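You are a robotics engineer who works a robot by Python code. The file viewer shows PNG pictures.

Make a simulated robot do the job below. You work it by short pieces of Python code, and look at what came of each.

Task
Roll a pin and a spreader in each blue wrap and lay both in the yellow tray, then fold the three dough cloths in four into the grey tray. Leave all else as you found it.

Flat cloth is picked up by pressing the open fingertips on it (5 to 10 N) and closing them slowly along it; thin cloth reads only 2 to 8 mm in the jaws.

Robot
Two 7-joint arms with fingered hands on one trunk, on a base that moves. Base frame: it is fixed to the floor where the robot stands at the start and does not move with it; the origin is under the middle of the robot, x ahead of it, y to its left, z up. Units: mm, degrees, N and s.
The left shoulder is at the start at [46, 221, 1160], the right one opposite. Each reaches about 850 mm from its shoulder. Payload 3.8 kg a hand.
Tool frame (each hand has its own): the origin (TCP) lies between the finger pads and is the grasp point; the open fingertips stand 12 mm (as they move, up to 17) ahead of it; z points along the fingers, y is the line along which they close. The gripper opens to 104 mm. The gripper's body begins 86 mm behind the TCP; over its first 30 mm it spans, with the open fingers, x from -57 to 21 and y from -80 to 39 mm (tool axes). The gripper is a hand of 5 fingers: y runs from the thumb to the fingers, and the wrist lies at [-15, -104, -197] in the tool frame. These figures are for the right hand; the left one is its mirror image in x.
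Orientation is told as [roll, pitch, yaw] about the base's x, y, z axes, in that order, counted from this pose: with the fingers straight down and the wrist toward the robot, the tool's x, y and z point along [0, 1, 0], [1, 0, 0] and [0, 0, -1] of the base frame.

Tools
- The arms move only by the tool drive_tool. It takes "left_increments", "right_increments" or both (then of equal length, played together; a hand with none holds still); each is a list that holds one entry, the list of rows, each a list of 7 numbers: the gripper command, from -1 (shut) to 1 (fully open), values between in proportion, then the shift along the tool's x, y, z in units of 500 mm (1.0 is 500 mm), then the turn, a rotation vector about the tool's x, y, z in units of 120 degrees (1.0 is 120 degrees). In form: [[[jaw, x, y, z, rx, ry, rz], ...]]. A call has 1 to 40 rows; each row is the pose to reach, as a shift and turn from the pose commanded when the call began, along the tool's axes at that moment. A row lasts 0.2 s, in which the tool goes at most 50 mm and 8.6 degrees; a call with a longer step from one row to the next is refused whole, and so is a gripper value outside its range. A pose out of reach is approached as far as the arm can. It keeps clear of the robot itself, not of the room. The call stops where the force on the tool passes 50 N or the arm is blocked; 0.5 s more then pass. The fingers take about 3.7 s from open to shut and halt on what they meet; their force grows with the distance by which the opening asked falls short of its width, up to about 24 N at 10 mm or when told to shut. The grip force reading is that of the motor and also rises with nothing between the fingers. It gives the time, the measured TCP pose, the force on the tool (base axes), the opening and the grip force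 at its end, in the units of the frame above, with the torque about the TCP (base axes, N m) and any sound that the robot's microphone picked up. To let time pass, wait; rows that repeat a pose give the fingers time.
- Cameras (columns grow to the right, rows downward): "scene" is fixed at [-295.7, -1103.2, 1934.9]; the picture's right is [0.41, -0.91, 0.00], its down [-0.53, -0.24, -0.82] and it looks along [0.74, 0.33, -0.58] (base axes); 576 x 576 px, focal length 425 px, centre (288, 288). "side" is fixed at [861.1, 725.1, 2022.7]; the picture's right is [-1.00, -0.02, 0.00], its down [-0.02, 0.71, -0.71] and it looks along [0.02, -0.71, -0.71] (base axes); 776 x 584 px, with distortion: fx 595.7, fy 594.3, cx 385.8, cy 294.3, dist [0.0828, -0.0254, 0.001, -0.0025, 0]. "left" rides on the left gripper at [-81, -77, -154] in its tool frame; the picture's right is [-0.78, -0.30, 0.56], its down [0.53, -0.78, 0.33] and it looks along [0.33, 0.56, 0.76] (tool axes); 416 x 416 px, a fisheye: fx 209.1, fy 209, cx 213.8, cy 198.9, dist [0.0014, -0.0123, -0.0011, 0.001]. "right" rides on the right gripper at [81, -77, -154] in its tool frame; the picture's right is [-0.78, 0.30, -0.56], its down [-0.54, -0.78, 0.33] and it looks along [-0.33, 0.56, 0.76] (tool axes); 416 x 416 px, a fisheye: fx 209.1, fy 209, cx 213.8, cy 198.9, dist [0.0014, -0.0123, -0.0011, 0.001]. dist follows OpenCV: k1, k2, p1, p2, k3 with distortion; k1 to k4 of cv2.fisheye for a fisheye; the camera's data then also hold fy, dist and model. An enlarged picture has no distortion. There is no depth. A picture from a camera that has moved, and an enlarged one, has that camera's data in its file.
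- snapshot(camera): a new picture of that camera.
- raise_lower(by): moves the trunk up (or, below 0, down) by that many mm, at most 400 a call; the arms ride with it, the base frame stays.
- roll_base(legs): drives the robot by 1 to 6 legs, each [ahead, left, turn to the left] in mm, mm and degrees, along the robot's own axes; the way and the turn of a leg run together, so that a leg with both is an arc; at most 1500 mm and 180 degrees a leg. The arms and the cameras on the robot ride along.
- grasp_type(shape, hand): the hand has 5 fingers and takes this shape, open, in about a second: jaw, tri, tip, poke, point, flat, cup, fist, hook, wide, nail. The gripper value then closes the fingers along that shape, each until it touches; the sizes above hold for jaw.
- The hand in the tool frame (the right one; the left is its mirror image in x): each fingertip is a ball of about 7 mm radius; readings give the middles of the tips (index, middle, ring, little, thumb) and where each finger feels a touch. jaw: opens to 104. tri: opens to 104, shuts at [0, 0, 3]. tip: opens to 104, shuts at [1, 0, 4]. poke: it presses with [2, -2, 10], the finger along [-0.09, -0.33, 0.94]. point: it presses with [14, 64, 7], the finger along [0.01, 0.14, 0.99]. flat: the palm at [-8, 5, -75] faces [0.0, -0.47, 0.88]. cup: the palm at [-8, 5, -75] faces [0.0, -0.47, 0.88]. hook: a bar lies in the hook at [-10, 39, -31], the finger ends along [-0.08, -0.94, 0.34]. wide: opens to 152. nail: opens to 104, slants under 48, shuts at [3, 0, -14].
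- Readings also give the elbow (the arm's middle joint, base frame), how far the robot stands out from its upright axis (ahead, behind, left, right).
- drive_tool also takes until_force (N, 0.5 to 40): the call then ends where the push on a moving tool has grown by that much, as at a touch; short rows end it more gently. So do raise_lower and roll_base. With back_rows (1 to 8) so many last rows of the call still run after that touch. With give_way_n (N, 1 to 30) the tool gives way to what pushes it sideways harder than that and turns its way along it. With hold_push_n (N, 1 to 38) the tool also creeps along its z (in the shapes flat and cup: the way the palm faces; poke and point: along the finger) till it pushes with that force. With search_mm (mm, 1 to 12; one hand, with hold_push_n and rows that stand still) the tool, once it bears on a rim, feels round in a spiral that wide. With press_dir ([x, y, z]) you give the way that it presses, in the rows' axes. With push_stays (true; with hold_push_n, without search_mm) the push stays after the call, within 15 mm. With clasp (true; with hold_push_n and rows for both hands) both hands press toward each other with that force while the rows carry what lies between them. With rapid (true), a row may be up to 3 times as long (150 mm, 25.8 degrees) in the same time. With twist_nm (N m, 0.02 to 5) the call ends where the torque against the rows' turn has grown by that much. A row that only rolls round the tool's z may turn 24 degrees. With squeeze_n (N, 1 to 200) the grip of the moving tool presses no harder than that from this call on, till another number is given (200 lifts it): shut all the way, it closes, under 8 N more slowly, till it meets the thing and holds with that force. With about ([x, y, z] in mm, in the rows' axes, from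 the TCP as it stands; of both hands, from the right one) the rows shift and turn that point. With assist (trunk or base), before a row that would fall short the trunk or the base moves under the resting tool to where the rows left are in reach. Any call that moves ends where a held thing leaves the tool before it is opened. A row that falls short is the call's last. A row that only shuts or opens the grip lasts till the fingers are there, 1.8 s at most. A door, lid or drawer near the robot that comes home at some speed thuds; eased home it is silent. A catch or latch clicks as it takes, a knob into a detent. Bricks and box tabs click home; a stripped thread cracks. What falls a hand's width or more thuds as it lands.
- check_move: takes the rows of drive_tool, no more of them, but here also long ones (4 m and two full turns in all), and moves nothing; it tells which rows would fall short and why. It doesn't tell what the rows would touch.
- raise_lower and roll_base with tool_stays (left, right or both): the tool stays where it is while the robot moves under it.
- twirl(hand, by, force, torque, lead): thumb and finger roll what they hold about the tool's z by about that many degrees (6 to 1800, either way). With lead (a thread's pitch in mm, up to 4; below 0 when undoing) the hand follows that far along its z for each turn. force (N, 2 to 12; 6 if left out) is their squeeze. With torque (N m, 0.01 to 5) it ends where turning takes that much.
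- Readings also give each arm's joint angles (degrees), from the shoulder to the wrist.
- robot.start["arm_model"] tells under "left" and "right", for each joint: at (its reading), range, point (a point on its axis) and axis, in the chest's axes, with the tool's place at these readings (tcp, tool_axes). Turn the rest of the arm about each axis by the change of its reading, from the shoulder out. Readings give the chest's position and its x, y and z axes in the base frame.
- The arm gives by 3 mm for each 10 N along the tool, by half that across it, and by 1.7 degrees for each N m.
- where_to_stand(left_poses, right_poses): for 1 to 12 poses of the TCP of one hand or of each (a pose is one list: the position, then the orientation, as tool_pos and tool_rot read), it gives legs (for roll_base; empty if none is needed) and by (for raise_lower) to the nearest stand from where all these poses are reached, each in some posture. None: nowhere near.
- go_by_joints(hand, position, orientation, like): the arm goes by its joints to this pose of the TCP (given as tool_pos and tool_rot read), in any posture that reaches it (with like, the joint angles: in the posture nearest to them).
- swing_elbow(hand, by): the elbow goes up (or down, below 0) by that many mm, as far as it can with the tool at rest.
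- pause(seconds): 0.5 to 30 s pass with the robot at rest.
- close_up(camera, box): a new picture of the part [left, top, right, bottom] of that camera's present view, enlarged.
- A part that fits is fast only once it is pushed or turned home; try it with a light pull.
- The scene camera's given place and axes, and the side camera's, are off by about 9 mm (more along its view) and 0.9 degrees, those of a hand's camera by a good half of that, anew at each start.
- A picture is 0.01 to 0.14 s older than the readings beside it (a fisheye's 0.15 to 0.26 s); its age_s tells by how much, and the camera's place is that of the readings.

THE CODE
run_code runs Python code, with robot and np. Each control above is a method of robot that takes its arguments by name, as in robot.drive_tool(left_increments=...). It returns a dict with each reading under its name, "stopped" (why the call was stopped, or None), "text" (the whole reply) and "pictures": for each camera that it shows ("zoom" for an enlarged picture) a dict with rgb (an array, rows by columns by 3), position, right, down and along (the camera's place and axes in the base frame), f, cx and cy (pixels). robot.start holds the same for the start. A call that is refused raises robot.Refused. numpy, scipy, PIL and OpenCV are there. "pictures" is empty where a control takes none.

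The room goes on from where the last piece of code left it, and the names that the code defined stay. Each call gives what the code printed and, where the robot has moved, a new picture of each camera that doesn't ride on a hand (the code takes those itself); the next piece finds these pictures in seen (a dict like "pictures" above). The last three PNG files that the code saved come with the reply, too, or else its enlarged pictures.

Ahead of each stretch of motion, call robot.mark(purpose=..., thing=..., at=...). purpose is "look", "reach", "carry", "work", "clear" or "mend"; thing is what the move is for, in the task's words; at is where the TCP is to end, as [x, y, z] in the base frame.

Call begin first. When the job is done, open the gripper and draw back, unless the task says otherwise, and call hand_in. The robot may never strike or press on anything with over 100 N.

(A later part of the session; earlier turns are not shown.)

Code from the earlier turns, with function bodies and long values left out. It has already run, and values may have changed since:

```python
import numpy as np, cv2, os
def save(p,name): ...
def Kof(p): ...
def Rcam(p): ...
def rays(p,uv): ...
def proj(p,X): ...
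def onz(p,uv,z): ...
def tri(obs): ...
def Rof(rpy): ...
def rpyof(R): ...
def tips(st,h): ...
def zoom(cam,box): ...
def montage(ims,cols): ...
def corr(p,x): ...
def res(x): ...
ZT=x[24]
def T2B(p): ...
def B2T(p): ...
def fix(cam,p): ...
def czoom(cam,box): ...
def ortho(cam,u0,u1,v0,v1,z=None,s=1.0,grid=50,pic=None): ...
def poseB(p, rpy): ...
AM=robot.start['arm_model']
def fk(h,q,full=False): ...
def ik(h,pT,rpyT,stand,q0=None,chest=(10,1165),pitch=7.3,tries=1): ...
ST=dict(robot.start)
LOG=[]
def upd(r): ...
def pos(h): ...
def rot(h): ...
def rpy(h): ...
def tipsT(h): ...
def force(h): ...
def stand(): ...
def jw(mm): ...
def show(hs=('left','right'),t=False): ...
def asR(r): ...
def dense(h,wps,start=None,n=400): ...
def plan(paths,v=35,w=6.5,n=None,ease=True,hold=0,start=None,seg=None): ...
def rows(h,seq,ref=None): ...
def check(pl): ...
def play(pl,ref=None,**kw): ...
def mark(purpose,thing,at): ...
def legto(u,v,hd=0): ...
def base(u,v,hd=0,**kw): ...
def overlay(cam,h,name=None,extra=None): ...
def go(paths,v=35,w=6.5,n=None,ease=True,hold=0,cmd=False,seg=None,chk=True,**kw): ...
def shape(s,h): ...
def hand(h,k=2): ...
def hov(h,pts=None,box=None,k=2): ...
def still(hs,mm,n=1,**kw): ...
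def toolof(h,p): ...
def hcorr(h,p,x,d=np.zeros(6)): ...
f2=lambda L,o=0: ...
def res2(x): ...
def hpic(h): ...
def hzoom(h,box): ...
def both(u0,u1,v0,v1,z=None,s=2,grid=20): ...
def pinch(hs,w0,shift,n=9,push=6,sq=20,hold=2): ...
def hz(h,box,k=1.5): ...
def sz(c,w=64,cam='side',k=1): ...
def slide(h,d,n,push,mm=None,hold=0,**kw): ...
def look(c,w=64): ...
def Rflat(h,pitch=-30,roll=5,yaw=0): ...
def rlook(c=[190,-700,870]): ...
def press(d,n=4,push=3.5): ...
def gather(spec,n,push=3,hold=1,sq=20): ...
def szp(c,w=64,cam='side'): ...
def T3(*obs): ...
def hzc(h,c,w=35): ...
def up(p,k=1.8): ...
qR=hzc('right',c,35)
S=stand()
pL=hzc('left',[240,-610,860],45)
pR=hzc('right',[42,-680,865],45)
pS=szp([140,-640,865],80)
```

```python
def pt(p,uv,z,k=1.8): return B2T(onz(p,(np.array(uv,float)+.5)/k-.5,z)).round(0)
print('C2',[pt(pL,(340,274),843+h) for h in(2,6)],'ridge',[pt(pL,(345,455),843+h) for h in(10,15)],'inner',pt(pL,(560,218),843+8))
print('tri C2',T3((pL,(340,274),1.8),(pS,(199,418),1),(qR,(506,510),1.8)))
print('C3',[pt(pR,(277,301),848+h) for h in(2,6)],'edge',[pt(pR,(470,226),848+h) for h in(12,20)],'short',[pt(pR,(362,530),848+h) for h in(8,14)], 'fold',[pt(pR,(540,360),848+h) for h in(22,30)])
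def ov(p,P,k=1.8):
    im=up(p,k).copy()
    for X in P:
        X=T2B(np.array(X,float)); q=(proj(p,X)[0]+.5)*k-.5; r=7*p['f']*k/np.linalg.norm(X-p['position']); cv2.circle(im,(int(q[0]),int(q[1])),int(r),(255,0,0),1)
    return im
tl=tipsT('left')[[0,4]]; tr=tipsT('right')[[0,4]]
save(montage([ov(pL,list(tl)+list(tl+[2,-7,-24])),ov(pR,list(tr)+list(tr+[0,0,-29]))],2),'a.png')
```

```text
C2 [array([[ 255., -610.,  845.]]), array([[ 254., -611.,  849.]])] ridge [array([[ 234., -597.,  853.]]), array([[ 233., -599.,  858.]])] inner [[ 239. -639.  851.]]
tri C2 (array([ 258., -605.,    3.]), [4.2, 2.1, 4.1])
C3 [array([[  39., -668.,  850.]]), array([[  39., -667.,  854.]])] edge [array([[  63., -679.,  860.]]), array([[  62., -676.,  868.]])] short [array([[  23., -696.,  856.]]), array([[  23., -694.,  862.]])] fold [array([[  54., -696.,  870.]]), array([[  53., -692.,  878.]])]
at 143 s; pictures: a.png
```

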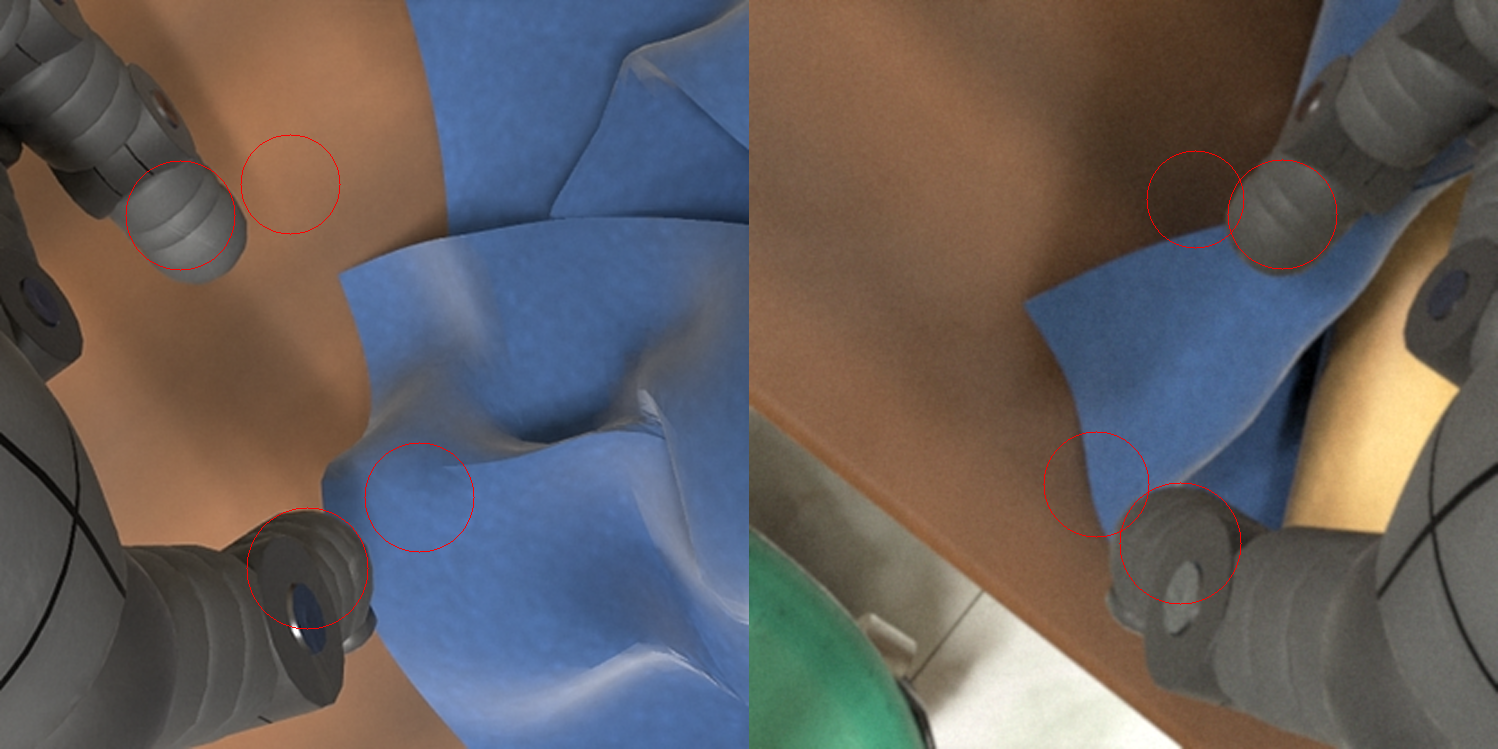

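```python
go({'right':[((54,-683,885),None,38),((54,-683,870),None,38)],'left':[((243,-610,872),None,34),((242,-611,860),None,34)]},v=10)
show(t=True)
ims=[up(hzc('left',[240,-610,855],45)),up(hzc('right',[44,-682,865],45))]
go({'right':[((44,-684,868),None,0)],'left':[((240,-611,857),None,0)]},n=8,ease=False,hold=2,squeeze_n=5)
show(t=True)
ims+=[up(hzc('left',[240,-610,855],45)),up(hzc('right',[44,-682,865],45))]
save(montage(ims,2),'a.png')
```

```text
t 144.4 stopped None stand [-313.3 -762.9    0.7]
  left [ 241.7 -610.6  860.7] [  0.   14.1 -10.2] F [0.2 0.  0.5] w 33.2 gf 0.1 elb [ -57. -373. 1052.] q [68, 39, -64, 92, 55, -78, 36]
    tips [[263.2, -613.9, 851.2], [251.0, -604.5, 908.1], [252.1, -587.3, 915.9], [254.0, -575.9, 923.1], [217.2, -606.3, 863.4]]
  right [  54.4 -683.   870.5] [-0.1 22.  10.1] F [0.3 0.2 0.3] w 36.3 gf 0.0 elb [  -10. -1021.  1024.] q [68, 14, -75, 107, 49, -101, 74]
    tips [[77.4, -679.0, 857.3], [69.7, -689.5, 915.9], [73.1, -705.4, 924.1], [76.3, -715.9, 930.9], [28.4, -687.7, 877.4]]
   left joints allow a turn about the tool's z of: [100.0, -120.0] | right joints allow a turn about the tool's z of: [90.0, -170.0] | stops so far: 2, the hardest at 69 N
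t 146.9 stopped None stand [-313.3 -762.9    0.7]
  left [ 240.6 -610.8  856.6] [  0.   14.2 -10.2] F [ 0.7 -0.2  0.3] w 0.0 gf 4.8 elb [ -59. -372. 1051.] q [68, 39, -64, 92, 54, -77, 36]
    tips [[243.2, -613.3, 850.1], [249.5, -604.4, 903.5], [251.1, -587.5, 911.8], [254.5, -577.1, 918.1], [232.8, -608.3, 854.0]]
  right [  43.6 -684.1  867.6] [-0.1 22.  10. ] F [ 0.4 -0.   0.4] w 0.0 gf 3.8 elb [  -12. -1022.  1020.] q [67, 14, -75, 109, 49, -101, 75]
    tips [[46.6, -681.3, 860.9], [58.9, -690.5, 913.0], [62.3, -706.5, 921.2], [65.4, -717.0, 928.0], [35.7, -685.0, 866.3]]
   left_mean force: [0.84, 0.02, 0.33] | right_mean force: [0.27, 0.14, 0.37] | left joints allow a turn about the tool's z of: [100.0, -120.0] | right joints allow a turn about the tool's z of: [90.0, -170.0] | stops so far: 2, the hardest at 69 N
at 147 s; pictures: scene, side, a.png
```

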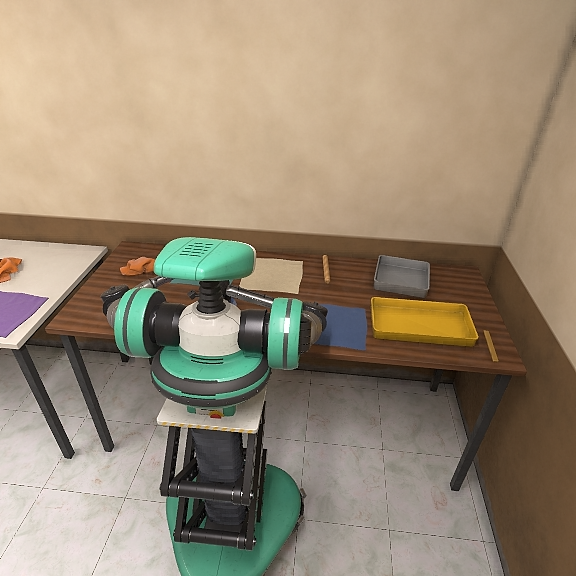

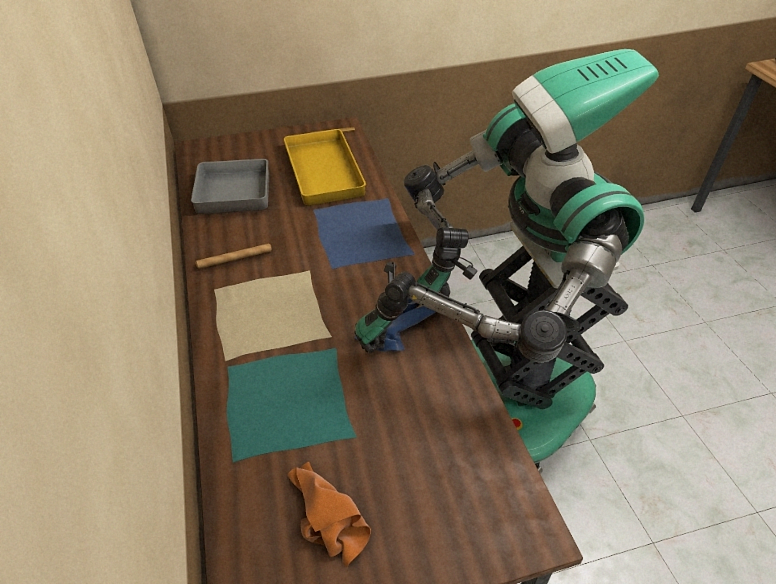

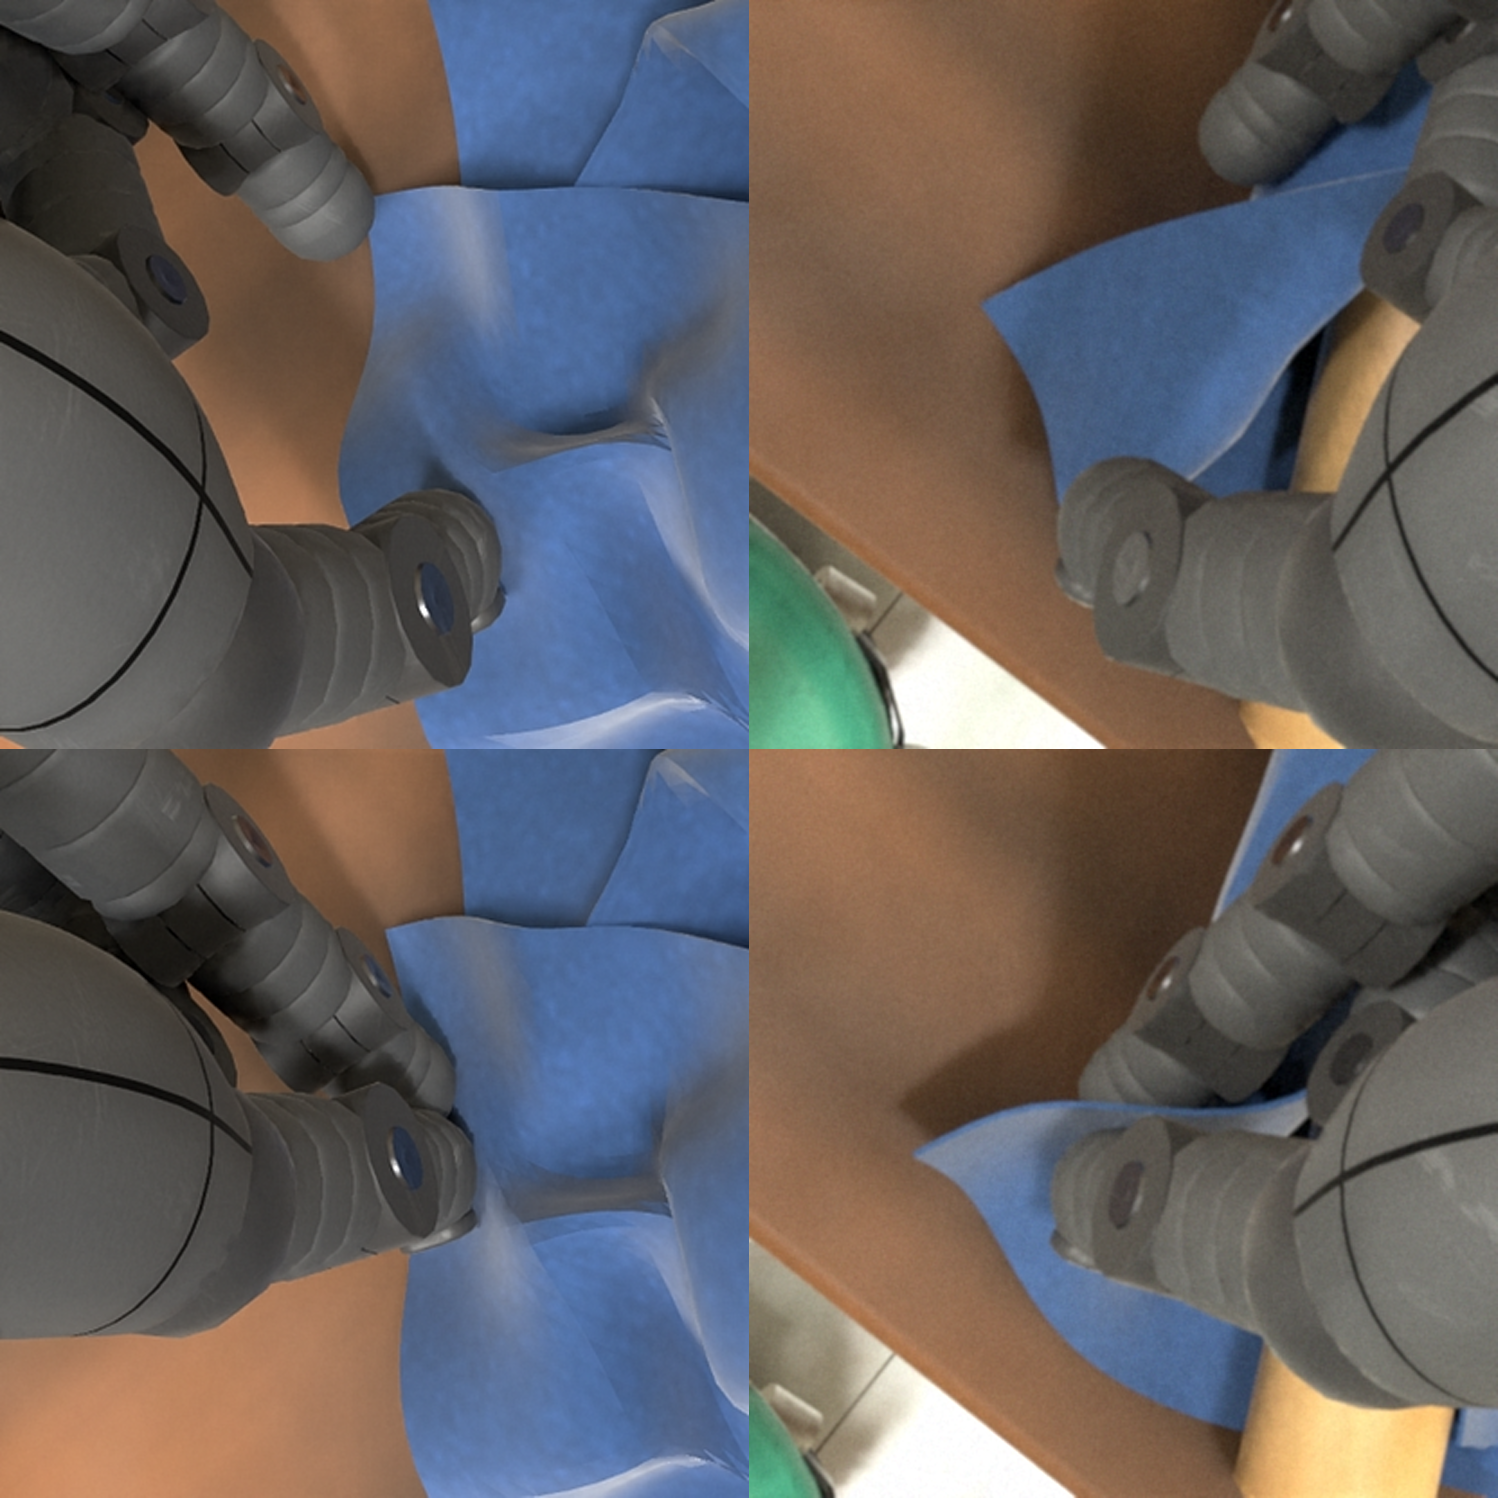

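```python
im0=sz([240,-610,850],64)
go({'right':[((48,-676,890),(0,16,10),0)],'left':[((244,-602,882),(0,10,-10),0)]},v=10)
show()
save(montage([im0,sz([240,-610,860],64),up(hzc('left',[240,-610,870],55)),up(hzc('right',[44,-682,880],55))],2),'a.png')
```

```text
t 148.8 stopped None stand [-313.3 -762.9    0.7]
  left [ 244.1 -602.7  881.7] [  0.3  10.1 -10.1] F [ 0.7 -0.   0.1] w 0.0 gf 2.8 elb [ -66. -359. 1057.] q [68, 42, -63, 96, 53, -77, 37]
  right [  48.4 -675.6  890.3] [ 0.  16.2 10.1] F [ 0.3 -0.2  0.1] w 0.0 gf 4.5 elb [   -7. -1017.  1028.] q [69, 13, -75, 112, 45, -102, 77]
   left joints allow a turn about the tool's z of: [110.0, -130.0] | right joints allow a turn about the tool's z of: [100.0, -170.0] | stops so far: 2, the hardest at 69 N
at 150 s; pictures: scene, side, a.png
```

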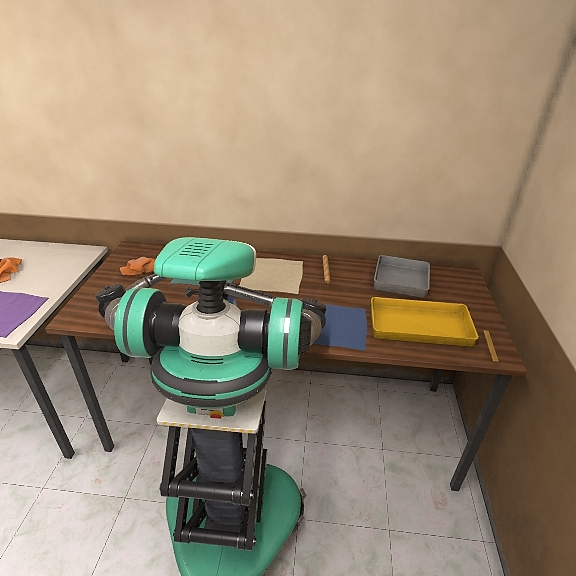

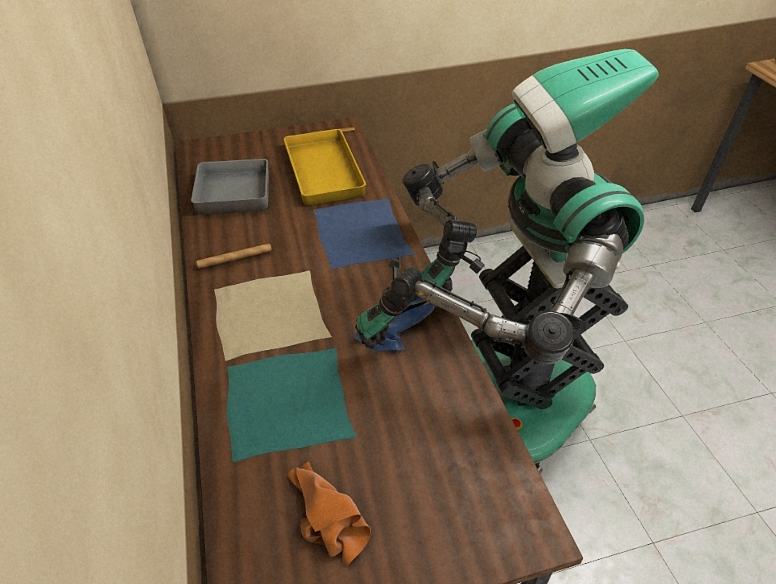

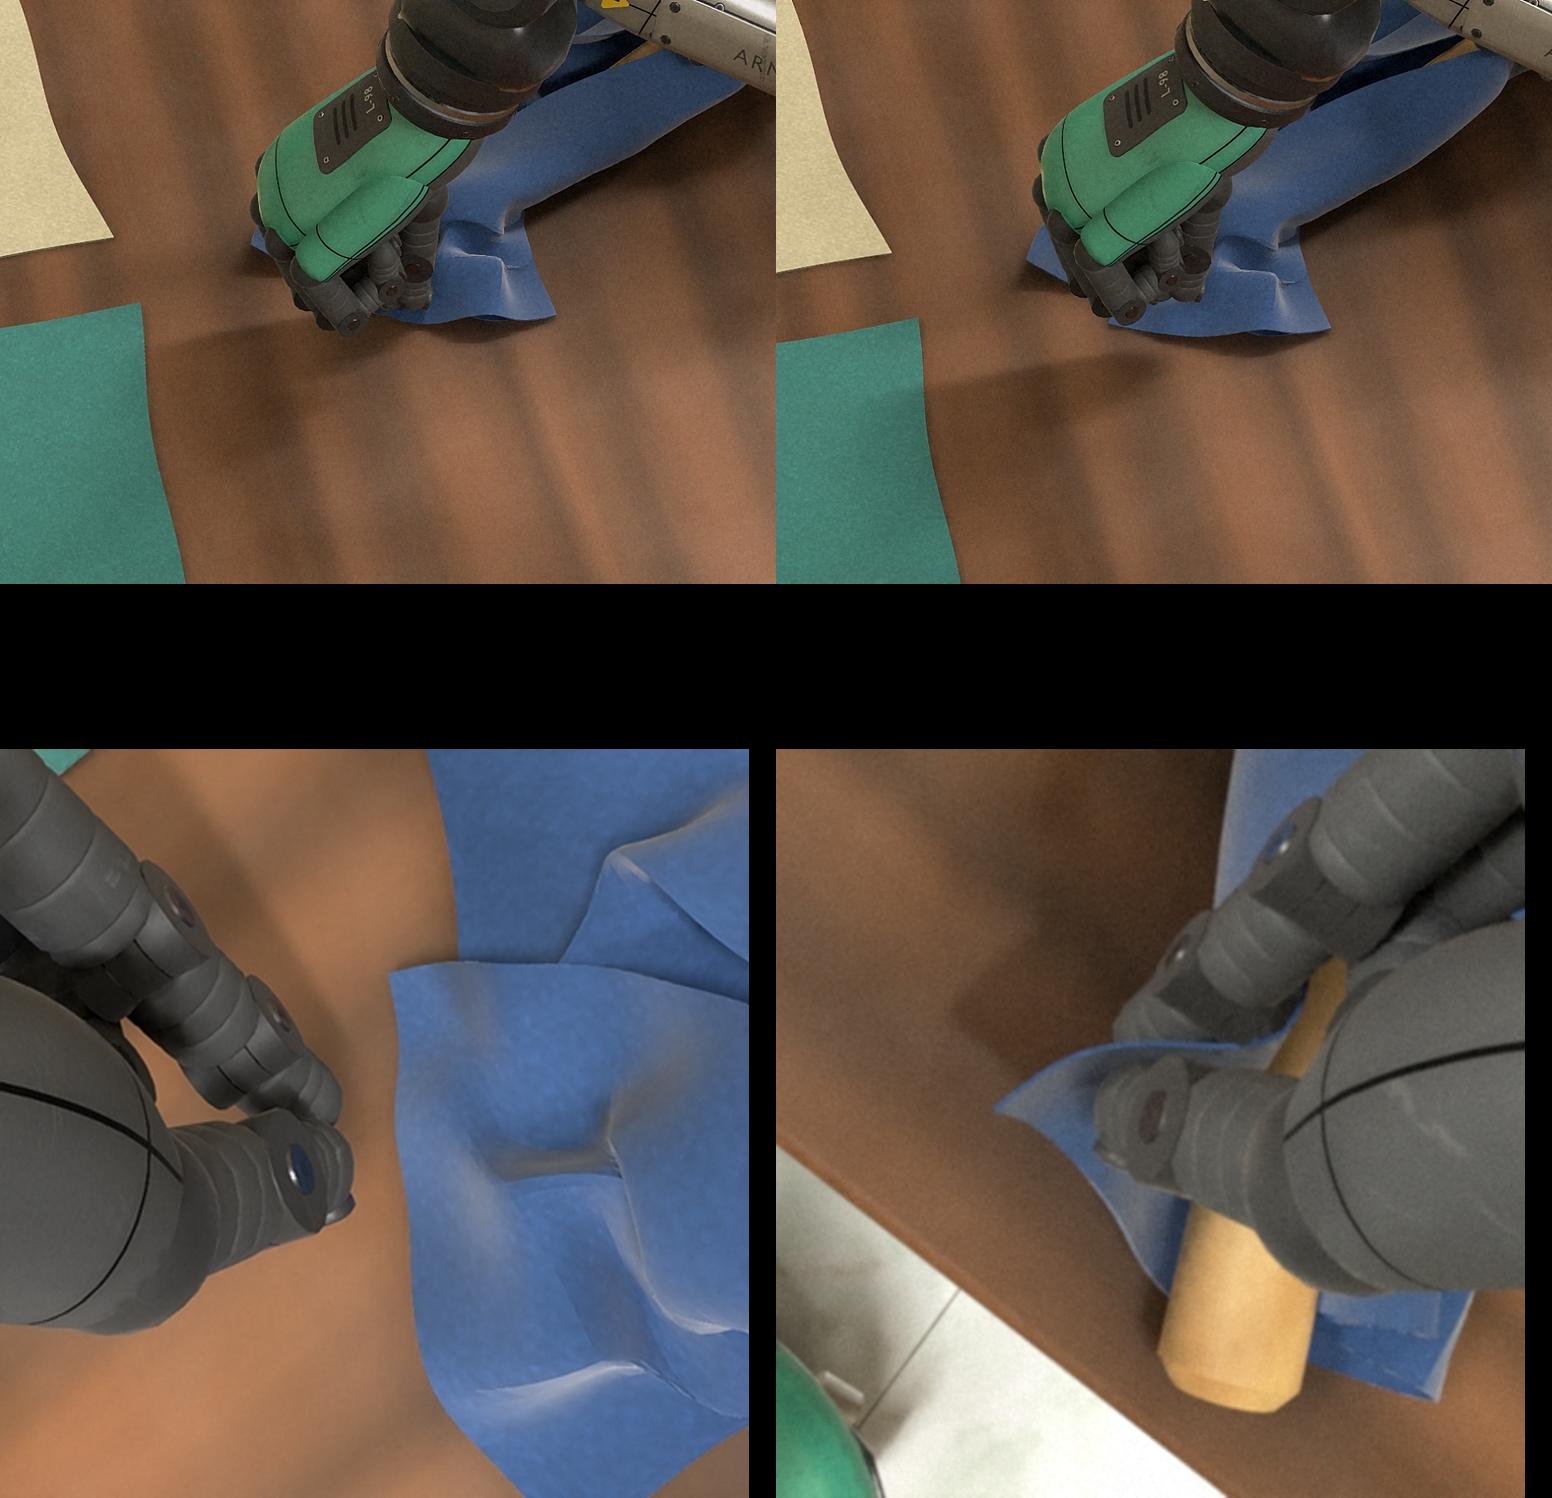

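```python
mark('mend','blue wrap (peel it off the pin)',(75,-662,990))
go({'right':[((56,-668,930),(0,4,12),0),((75,-662,990),(0,-14,16),0)],'left':[((250,-580,896),(0,-4,-45),20),((255,-570,905),(0,-18,-85),36)]},v=12,w=6)
show()
save(montage([sz([160,-660,880],90),hz('left',[110,40,390,320],1.8),hz('right',[20,40,300,320],1.8)],2),'a.png')
```

```text
t 153.4 stopped None stand [-313.3 -762.9    0.7]
  left [ 254.6 -568.7  905.4] [  0.1 -18.3 -85. ] F [ 0.4 -0.  -0.5] w 35.9 gf 0.0 elb [ -71. -362. 1045.] q [63, 41, -47, 66, 112, -79, -76]
  right [  74.5 -662.8  990. ] [  0.1 -14.1  15.7] F [ 0.1  0.1 -0.6] w 0.0 gf 5.0 elb [    9. -1029.  1074.] q [79, 15, -79, 127, 27, -102, 80]
   left joints allow a turn about the tool's z of: [50.0, -250.0] | right joints allow a turn about the tool's z of: [80.0, -250.0] | stops so far: 2, the hardest at 69 N
at 154 s; pictures: scene, side, a.png
```

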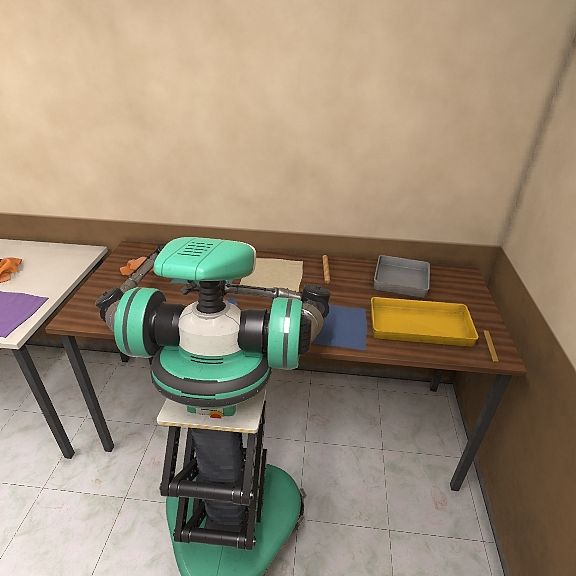

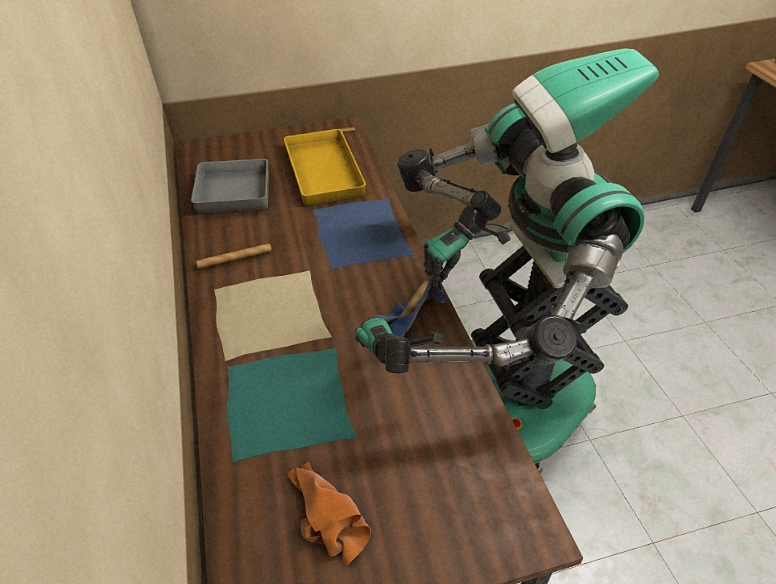

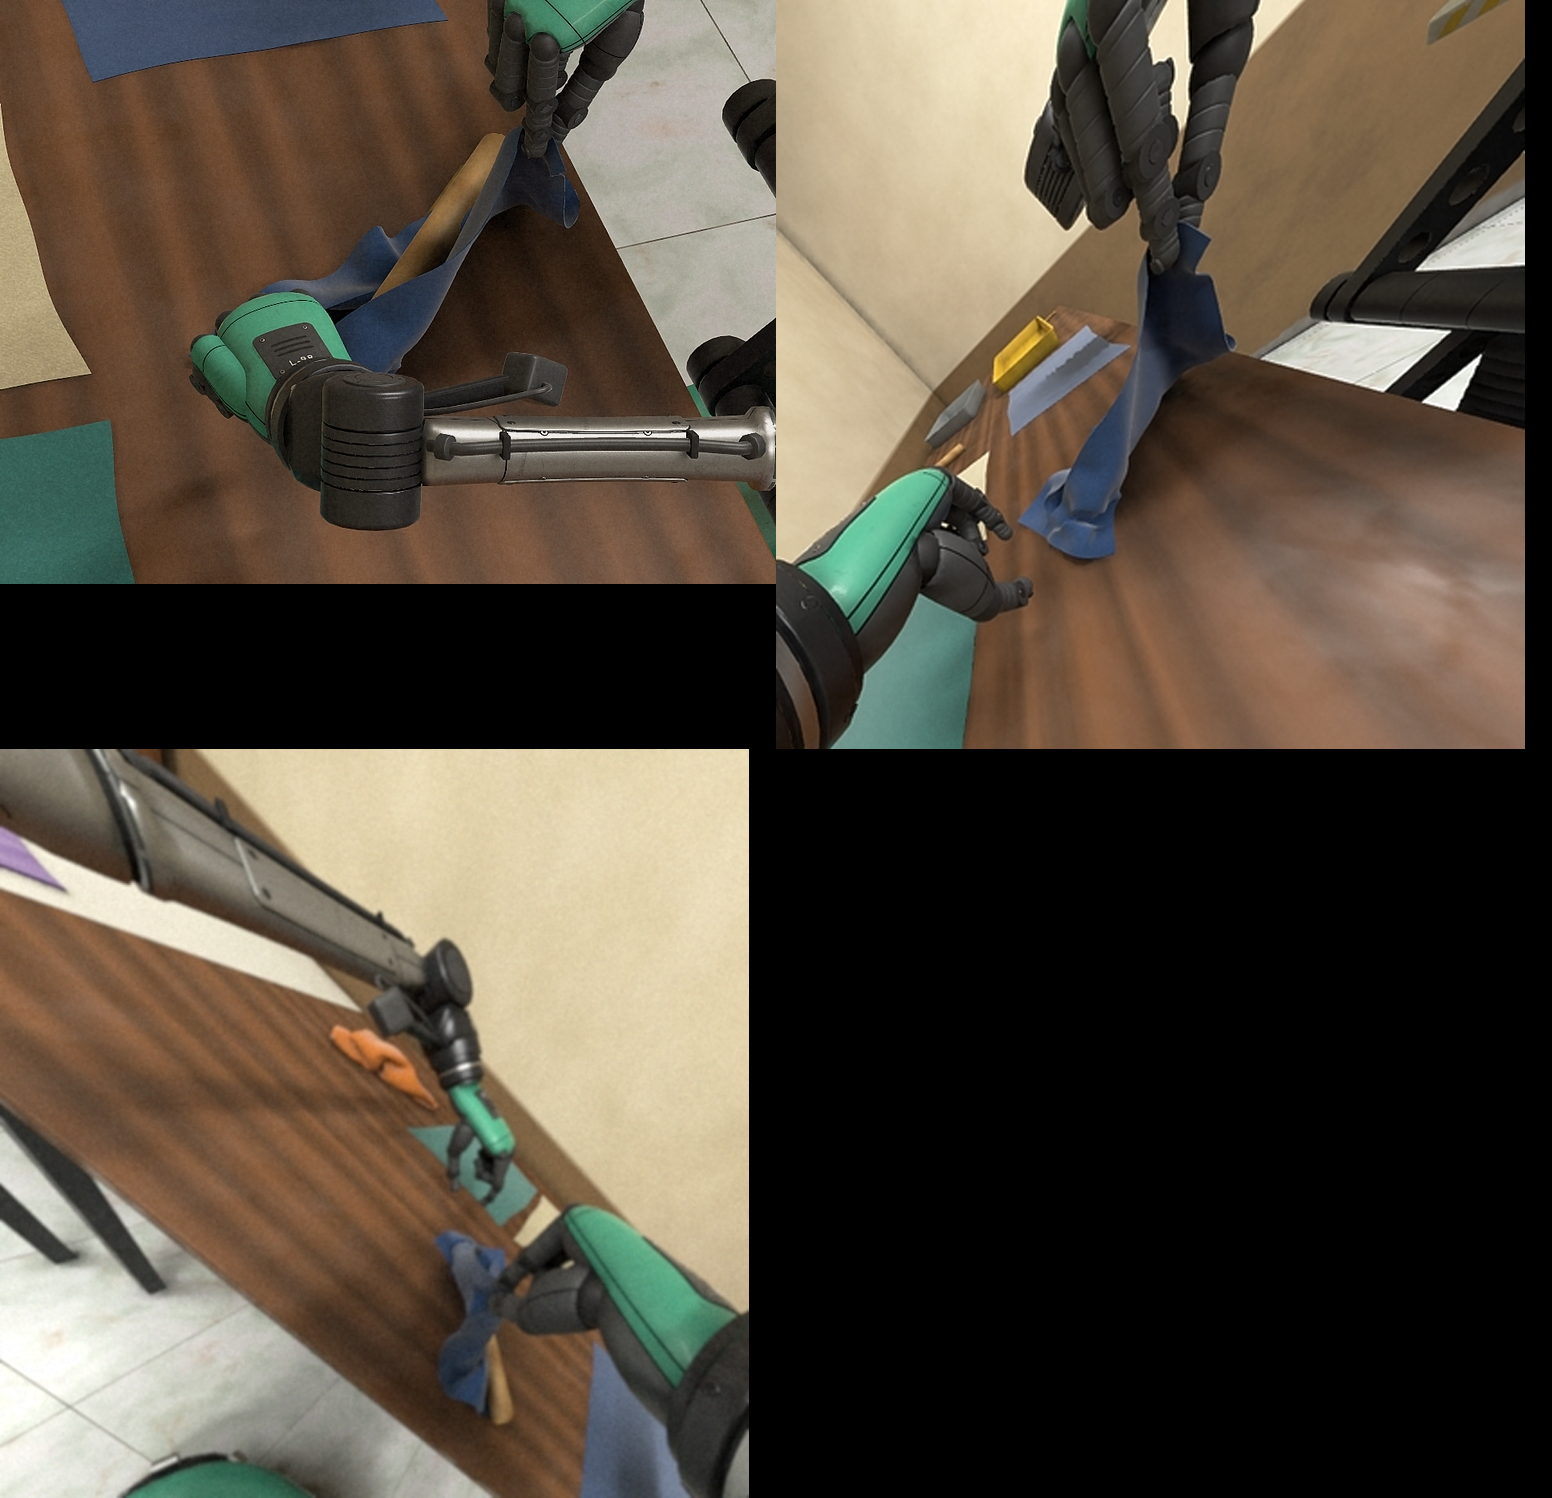

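```python
pS=szp([110,-730,880],64); pR=hzc('right',[110,-710,870],45); pL=hzc('left',[150,-670,880],50)
save(montage([pS['rgb'],up(pR),up(pL),sz([110,-730,880],60,'scene')],2),'a.png'); print(LOG[-1])
```

```text
time_s: 153.4
left_tool_pos: [903.7, -221.3, 905.4]
left_tool_rot: [0.1, -18.3, -67.8]
left_wrist_force: [0.4, 0.1, -0.5]
left_ft_torque: [-0.02, 0.0, -0.01]
left_width: 35.9
left_finger_force: 0.0
left_shape: tip
left_fingertips: [[-0.2, 24.5, 4.0], [8.7, -2.9, -46.6], [25.1, -7.5, -54.5], [37.2, -7.7, -62.5], [-0.4, -24.8, 2.6]]
left_joint angles: [63.0, 41.1, -46.9, 65.5, 112.3, -78.8, -75.6]
left_elbow: [531.1, -119.9, 1045.2]
right_tool_pos: [759.4, -364.3, 990.0]
right_tool_rot: [0.1, -14.1, 32.9]
right_wrist_force: [0.1, 0.1, -0.6]
right_ft_torque: [0.0, -0.01, -0.02]
right_width: 0.0
right_finger_force: 5.0
right_shape: tip
right_fingertips: [[1.2, 4.5, 3.7], [-9.1, -2.6, -57.3], [-25.3, -5.4, -64.5], [-37.5, -6.3, -68.7], [-0.3, -8.0, 3.0]]
right_joint angles: [78.9, 15.4, -78.6, 126.6, 26.6, -101.9, 79.8]
right_elbow: [804.9, -733.1, 1074.0]
left joints allow a turn about the tool's z of: [50.0, -250.0]
right joints allow a turn about the tool's z of: [80.0, -250.0]
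trunk travel left (down, up): [-236.0, 220.0]
robot x, y, heading: [418.4, -574.4, 17.9]
stands out: [640.0, 370.0, 470.0, 340.0]
chest position: [421.3, -572.6, 1164.8]
chest axes: [[0.9435, 0.3061, -0.1271], [-0.3087, 0.9512, -0.0002], [0.1208, 0.0394, 0.9919]]
stops so far: 2, the hardest at 69 N
at 154 s; pictures: a.png
```

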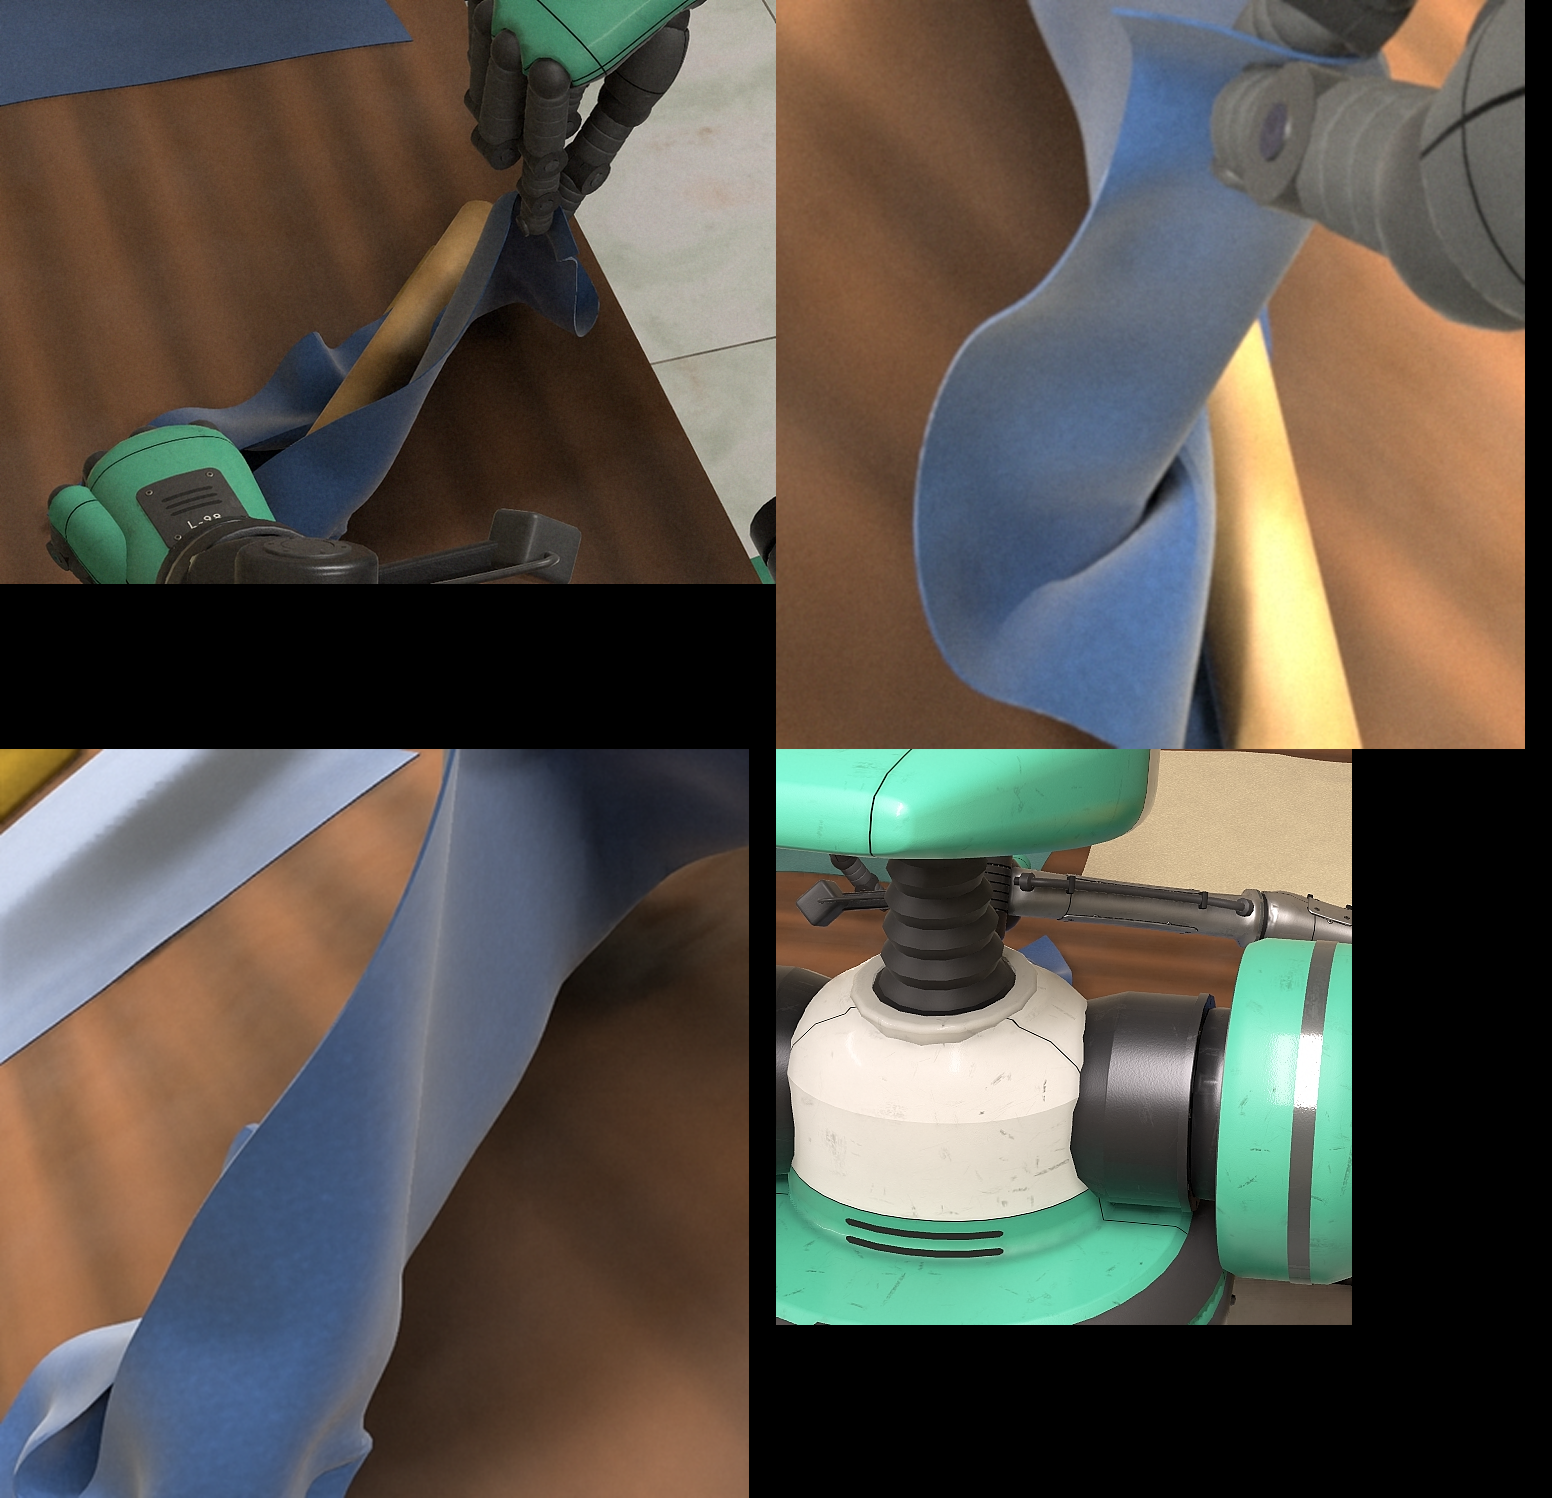

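```python
pL=hzc('left',[235,-620,855],40); pR=hzc('right',[225,-620,855],35)
save(montage([up(pL),up(pR)],2),'a.png')
```

```text
at 154 s; pictures: a.png
```

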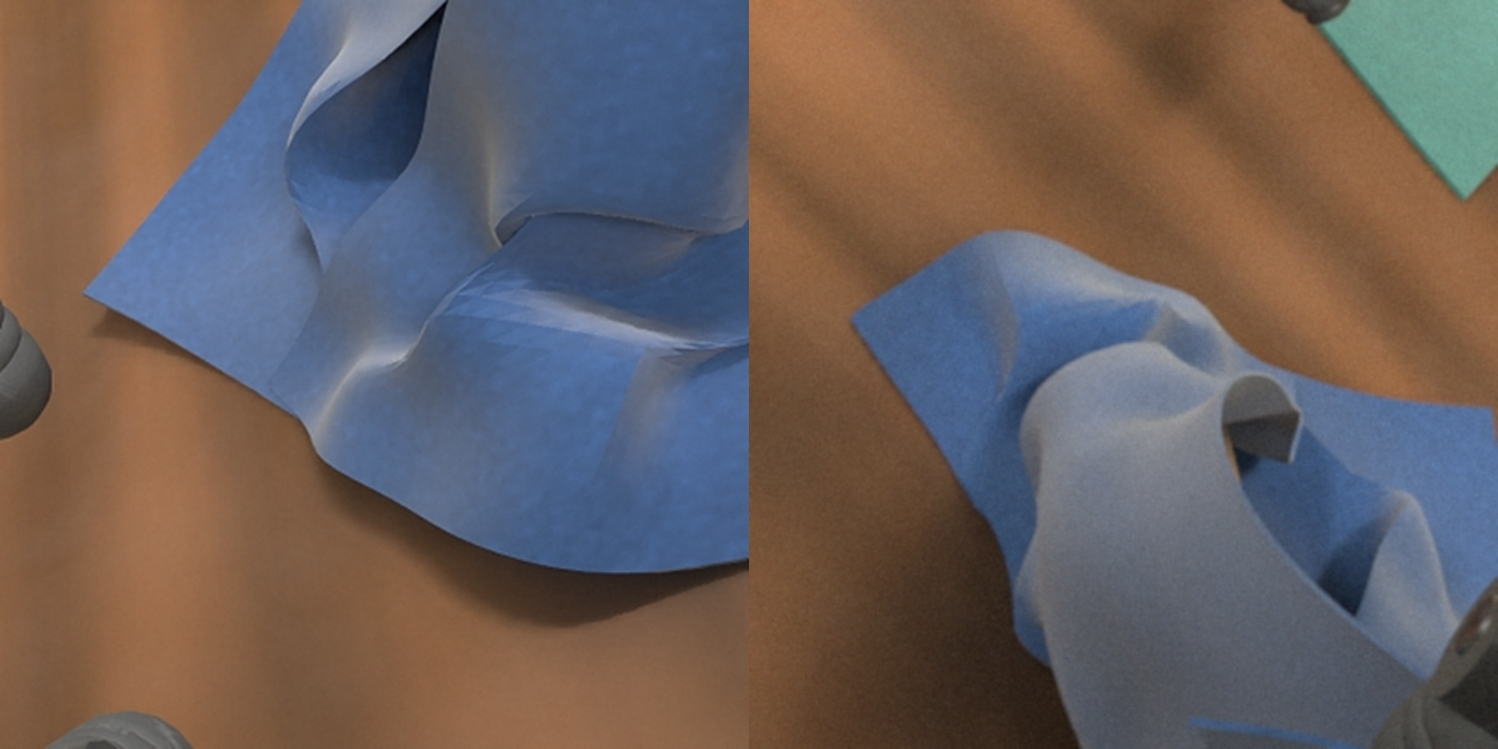

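```python
go({'right':[((105,-655,1050),(0,-26,18),0),((140,-650,1105),(0,-38,20),0)],'left':[((262,-545,912),None,36),((268,-520,920),(0,-25,-85),36)]},v=12,w=6)
show()
pS=szp([170,-690,920],90)
save(montage([pS['rgb'],hz('left',[110,20,390,300],1.8),hz('right',[20,100,300,380],1.8)],2),'a.png')
```

```text
t 157.0 stopped None stand [-313.3 -762.9    0.7]
  left [ 268.  -521.3  919.8] [  0.1 -25.  -84.9] F [-0.1 -0.4 -0.7] w 35.9 gf 0.1 elb [ -62. -367. 1052.] q [66, 39, -42, 52, 117, -87, -85]
  right [ 140.3 -649.7 1105. ] [  0.3 -38.1  19.6] F [-0.   0.3 -0.2] w 0.0 gf 4.6 elb [   16. -1047.  1120.] q [88, 19, -76, 126, 14, -90, 76]
   left joints allow a turn about the tool's z of: [20.0, -230.0] | right joints allow a turn about the tool's z of: [30.0, -250.0] | stops so far: 2, the hardest at 69 N
at 157 s; pictures: scene, side, a.png
```

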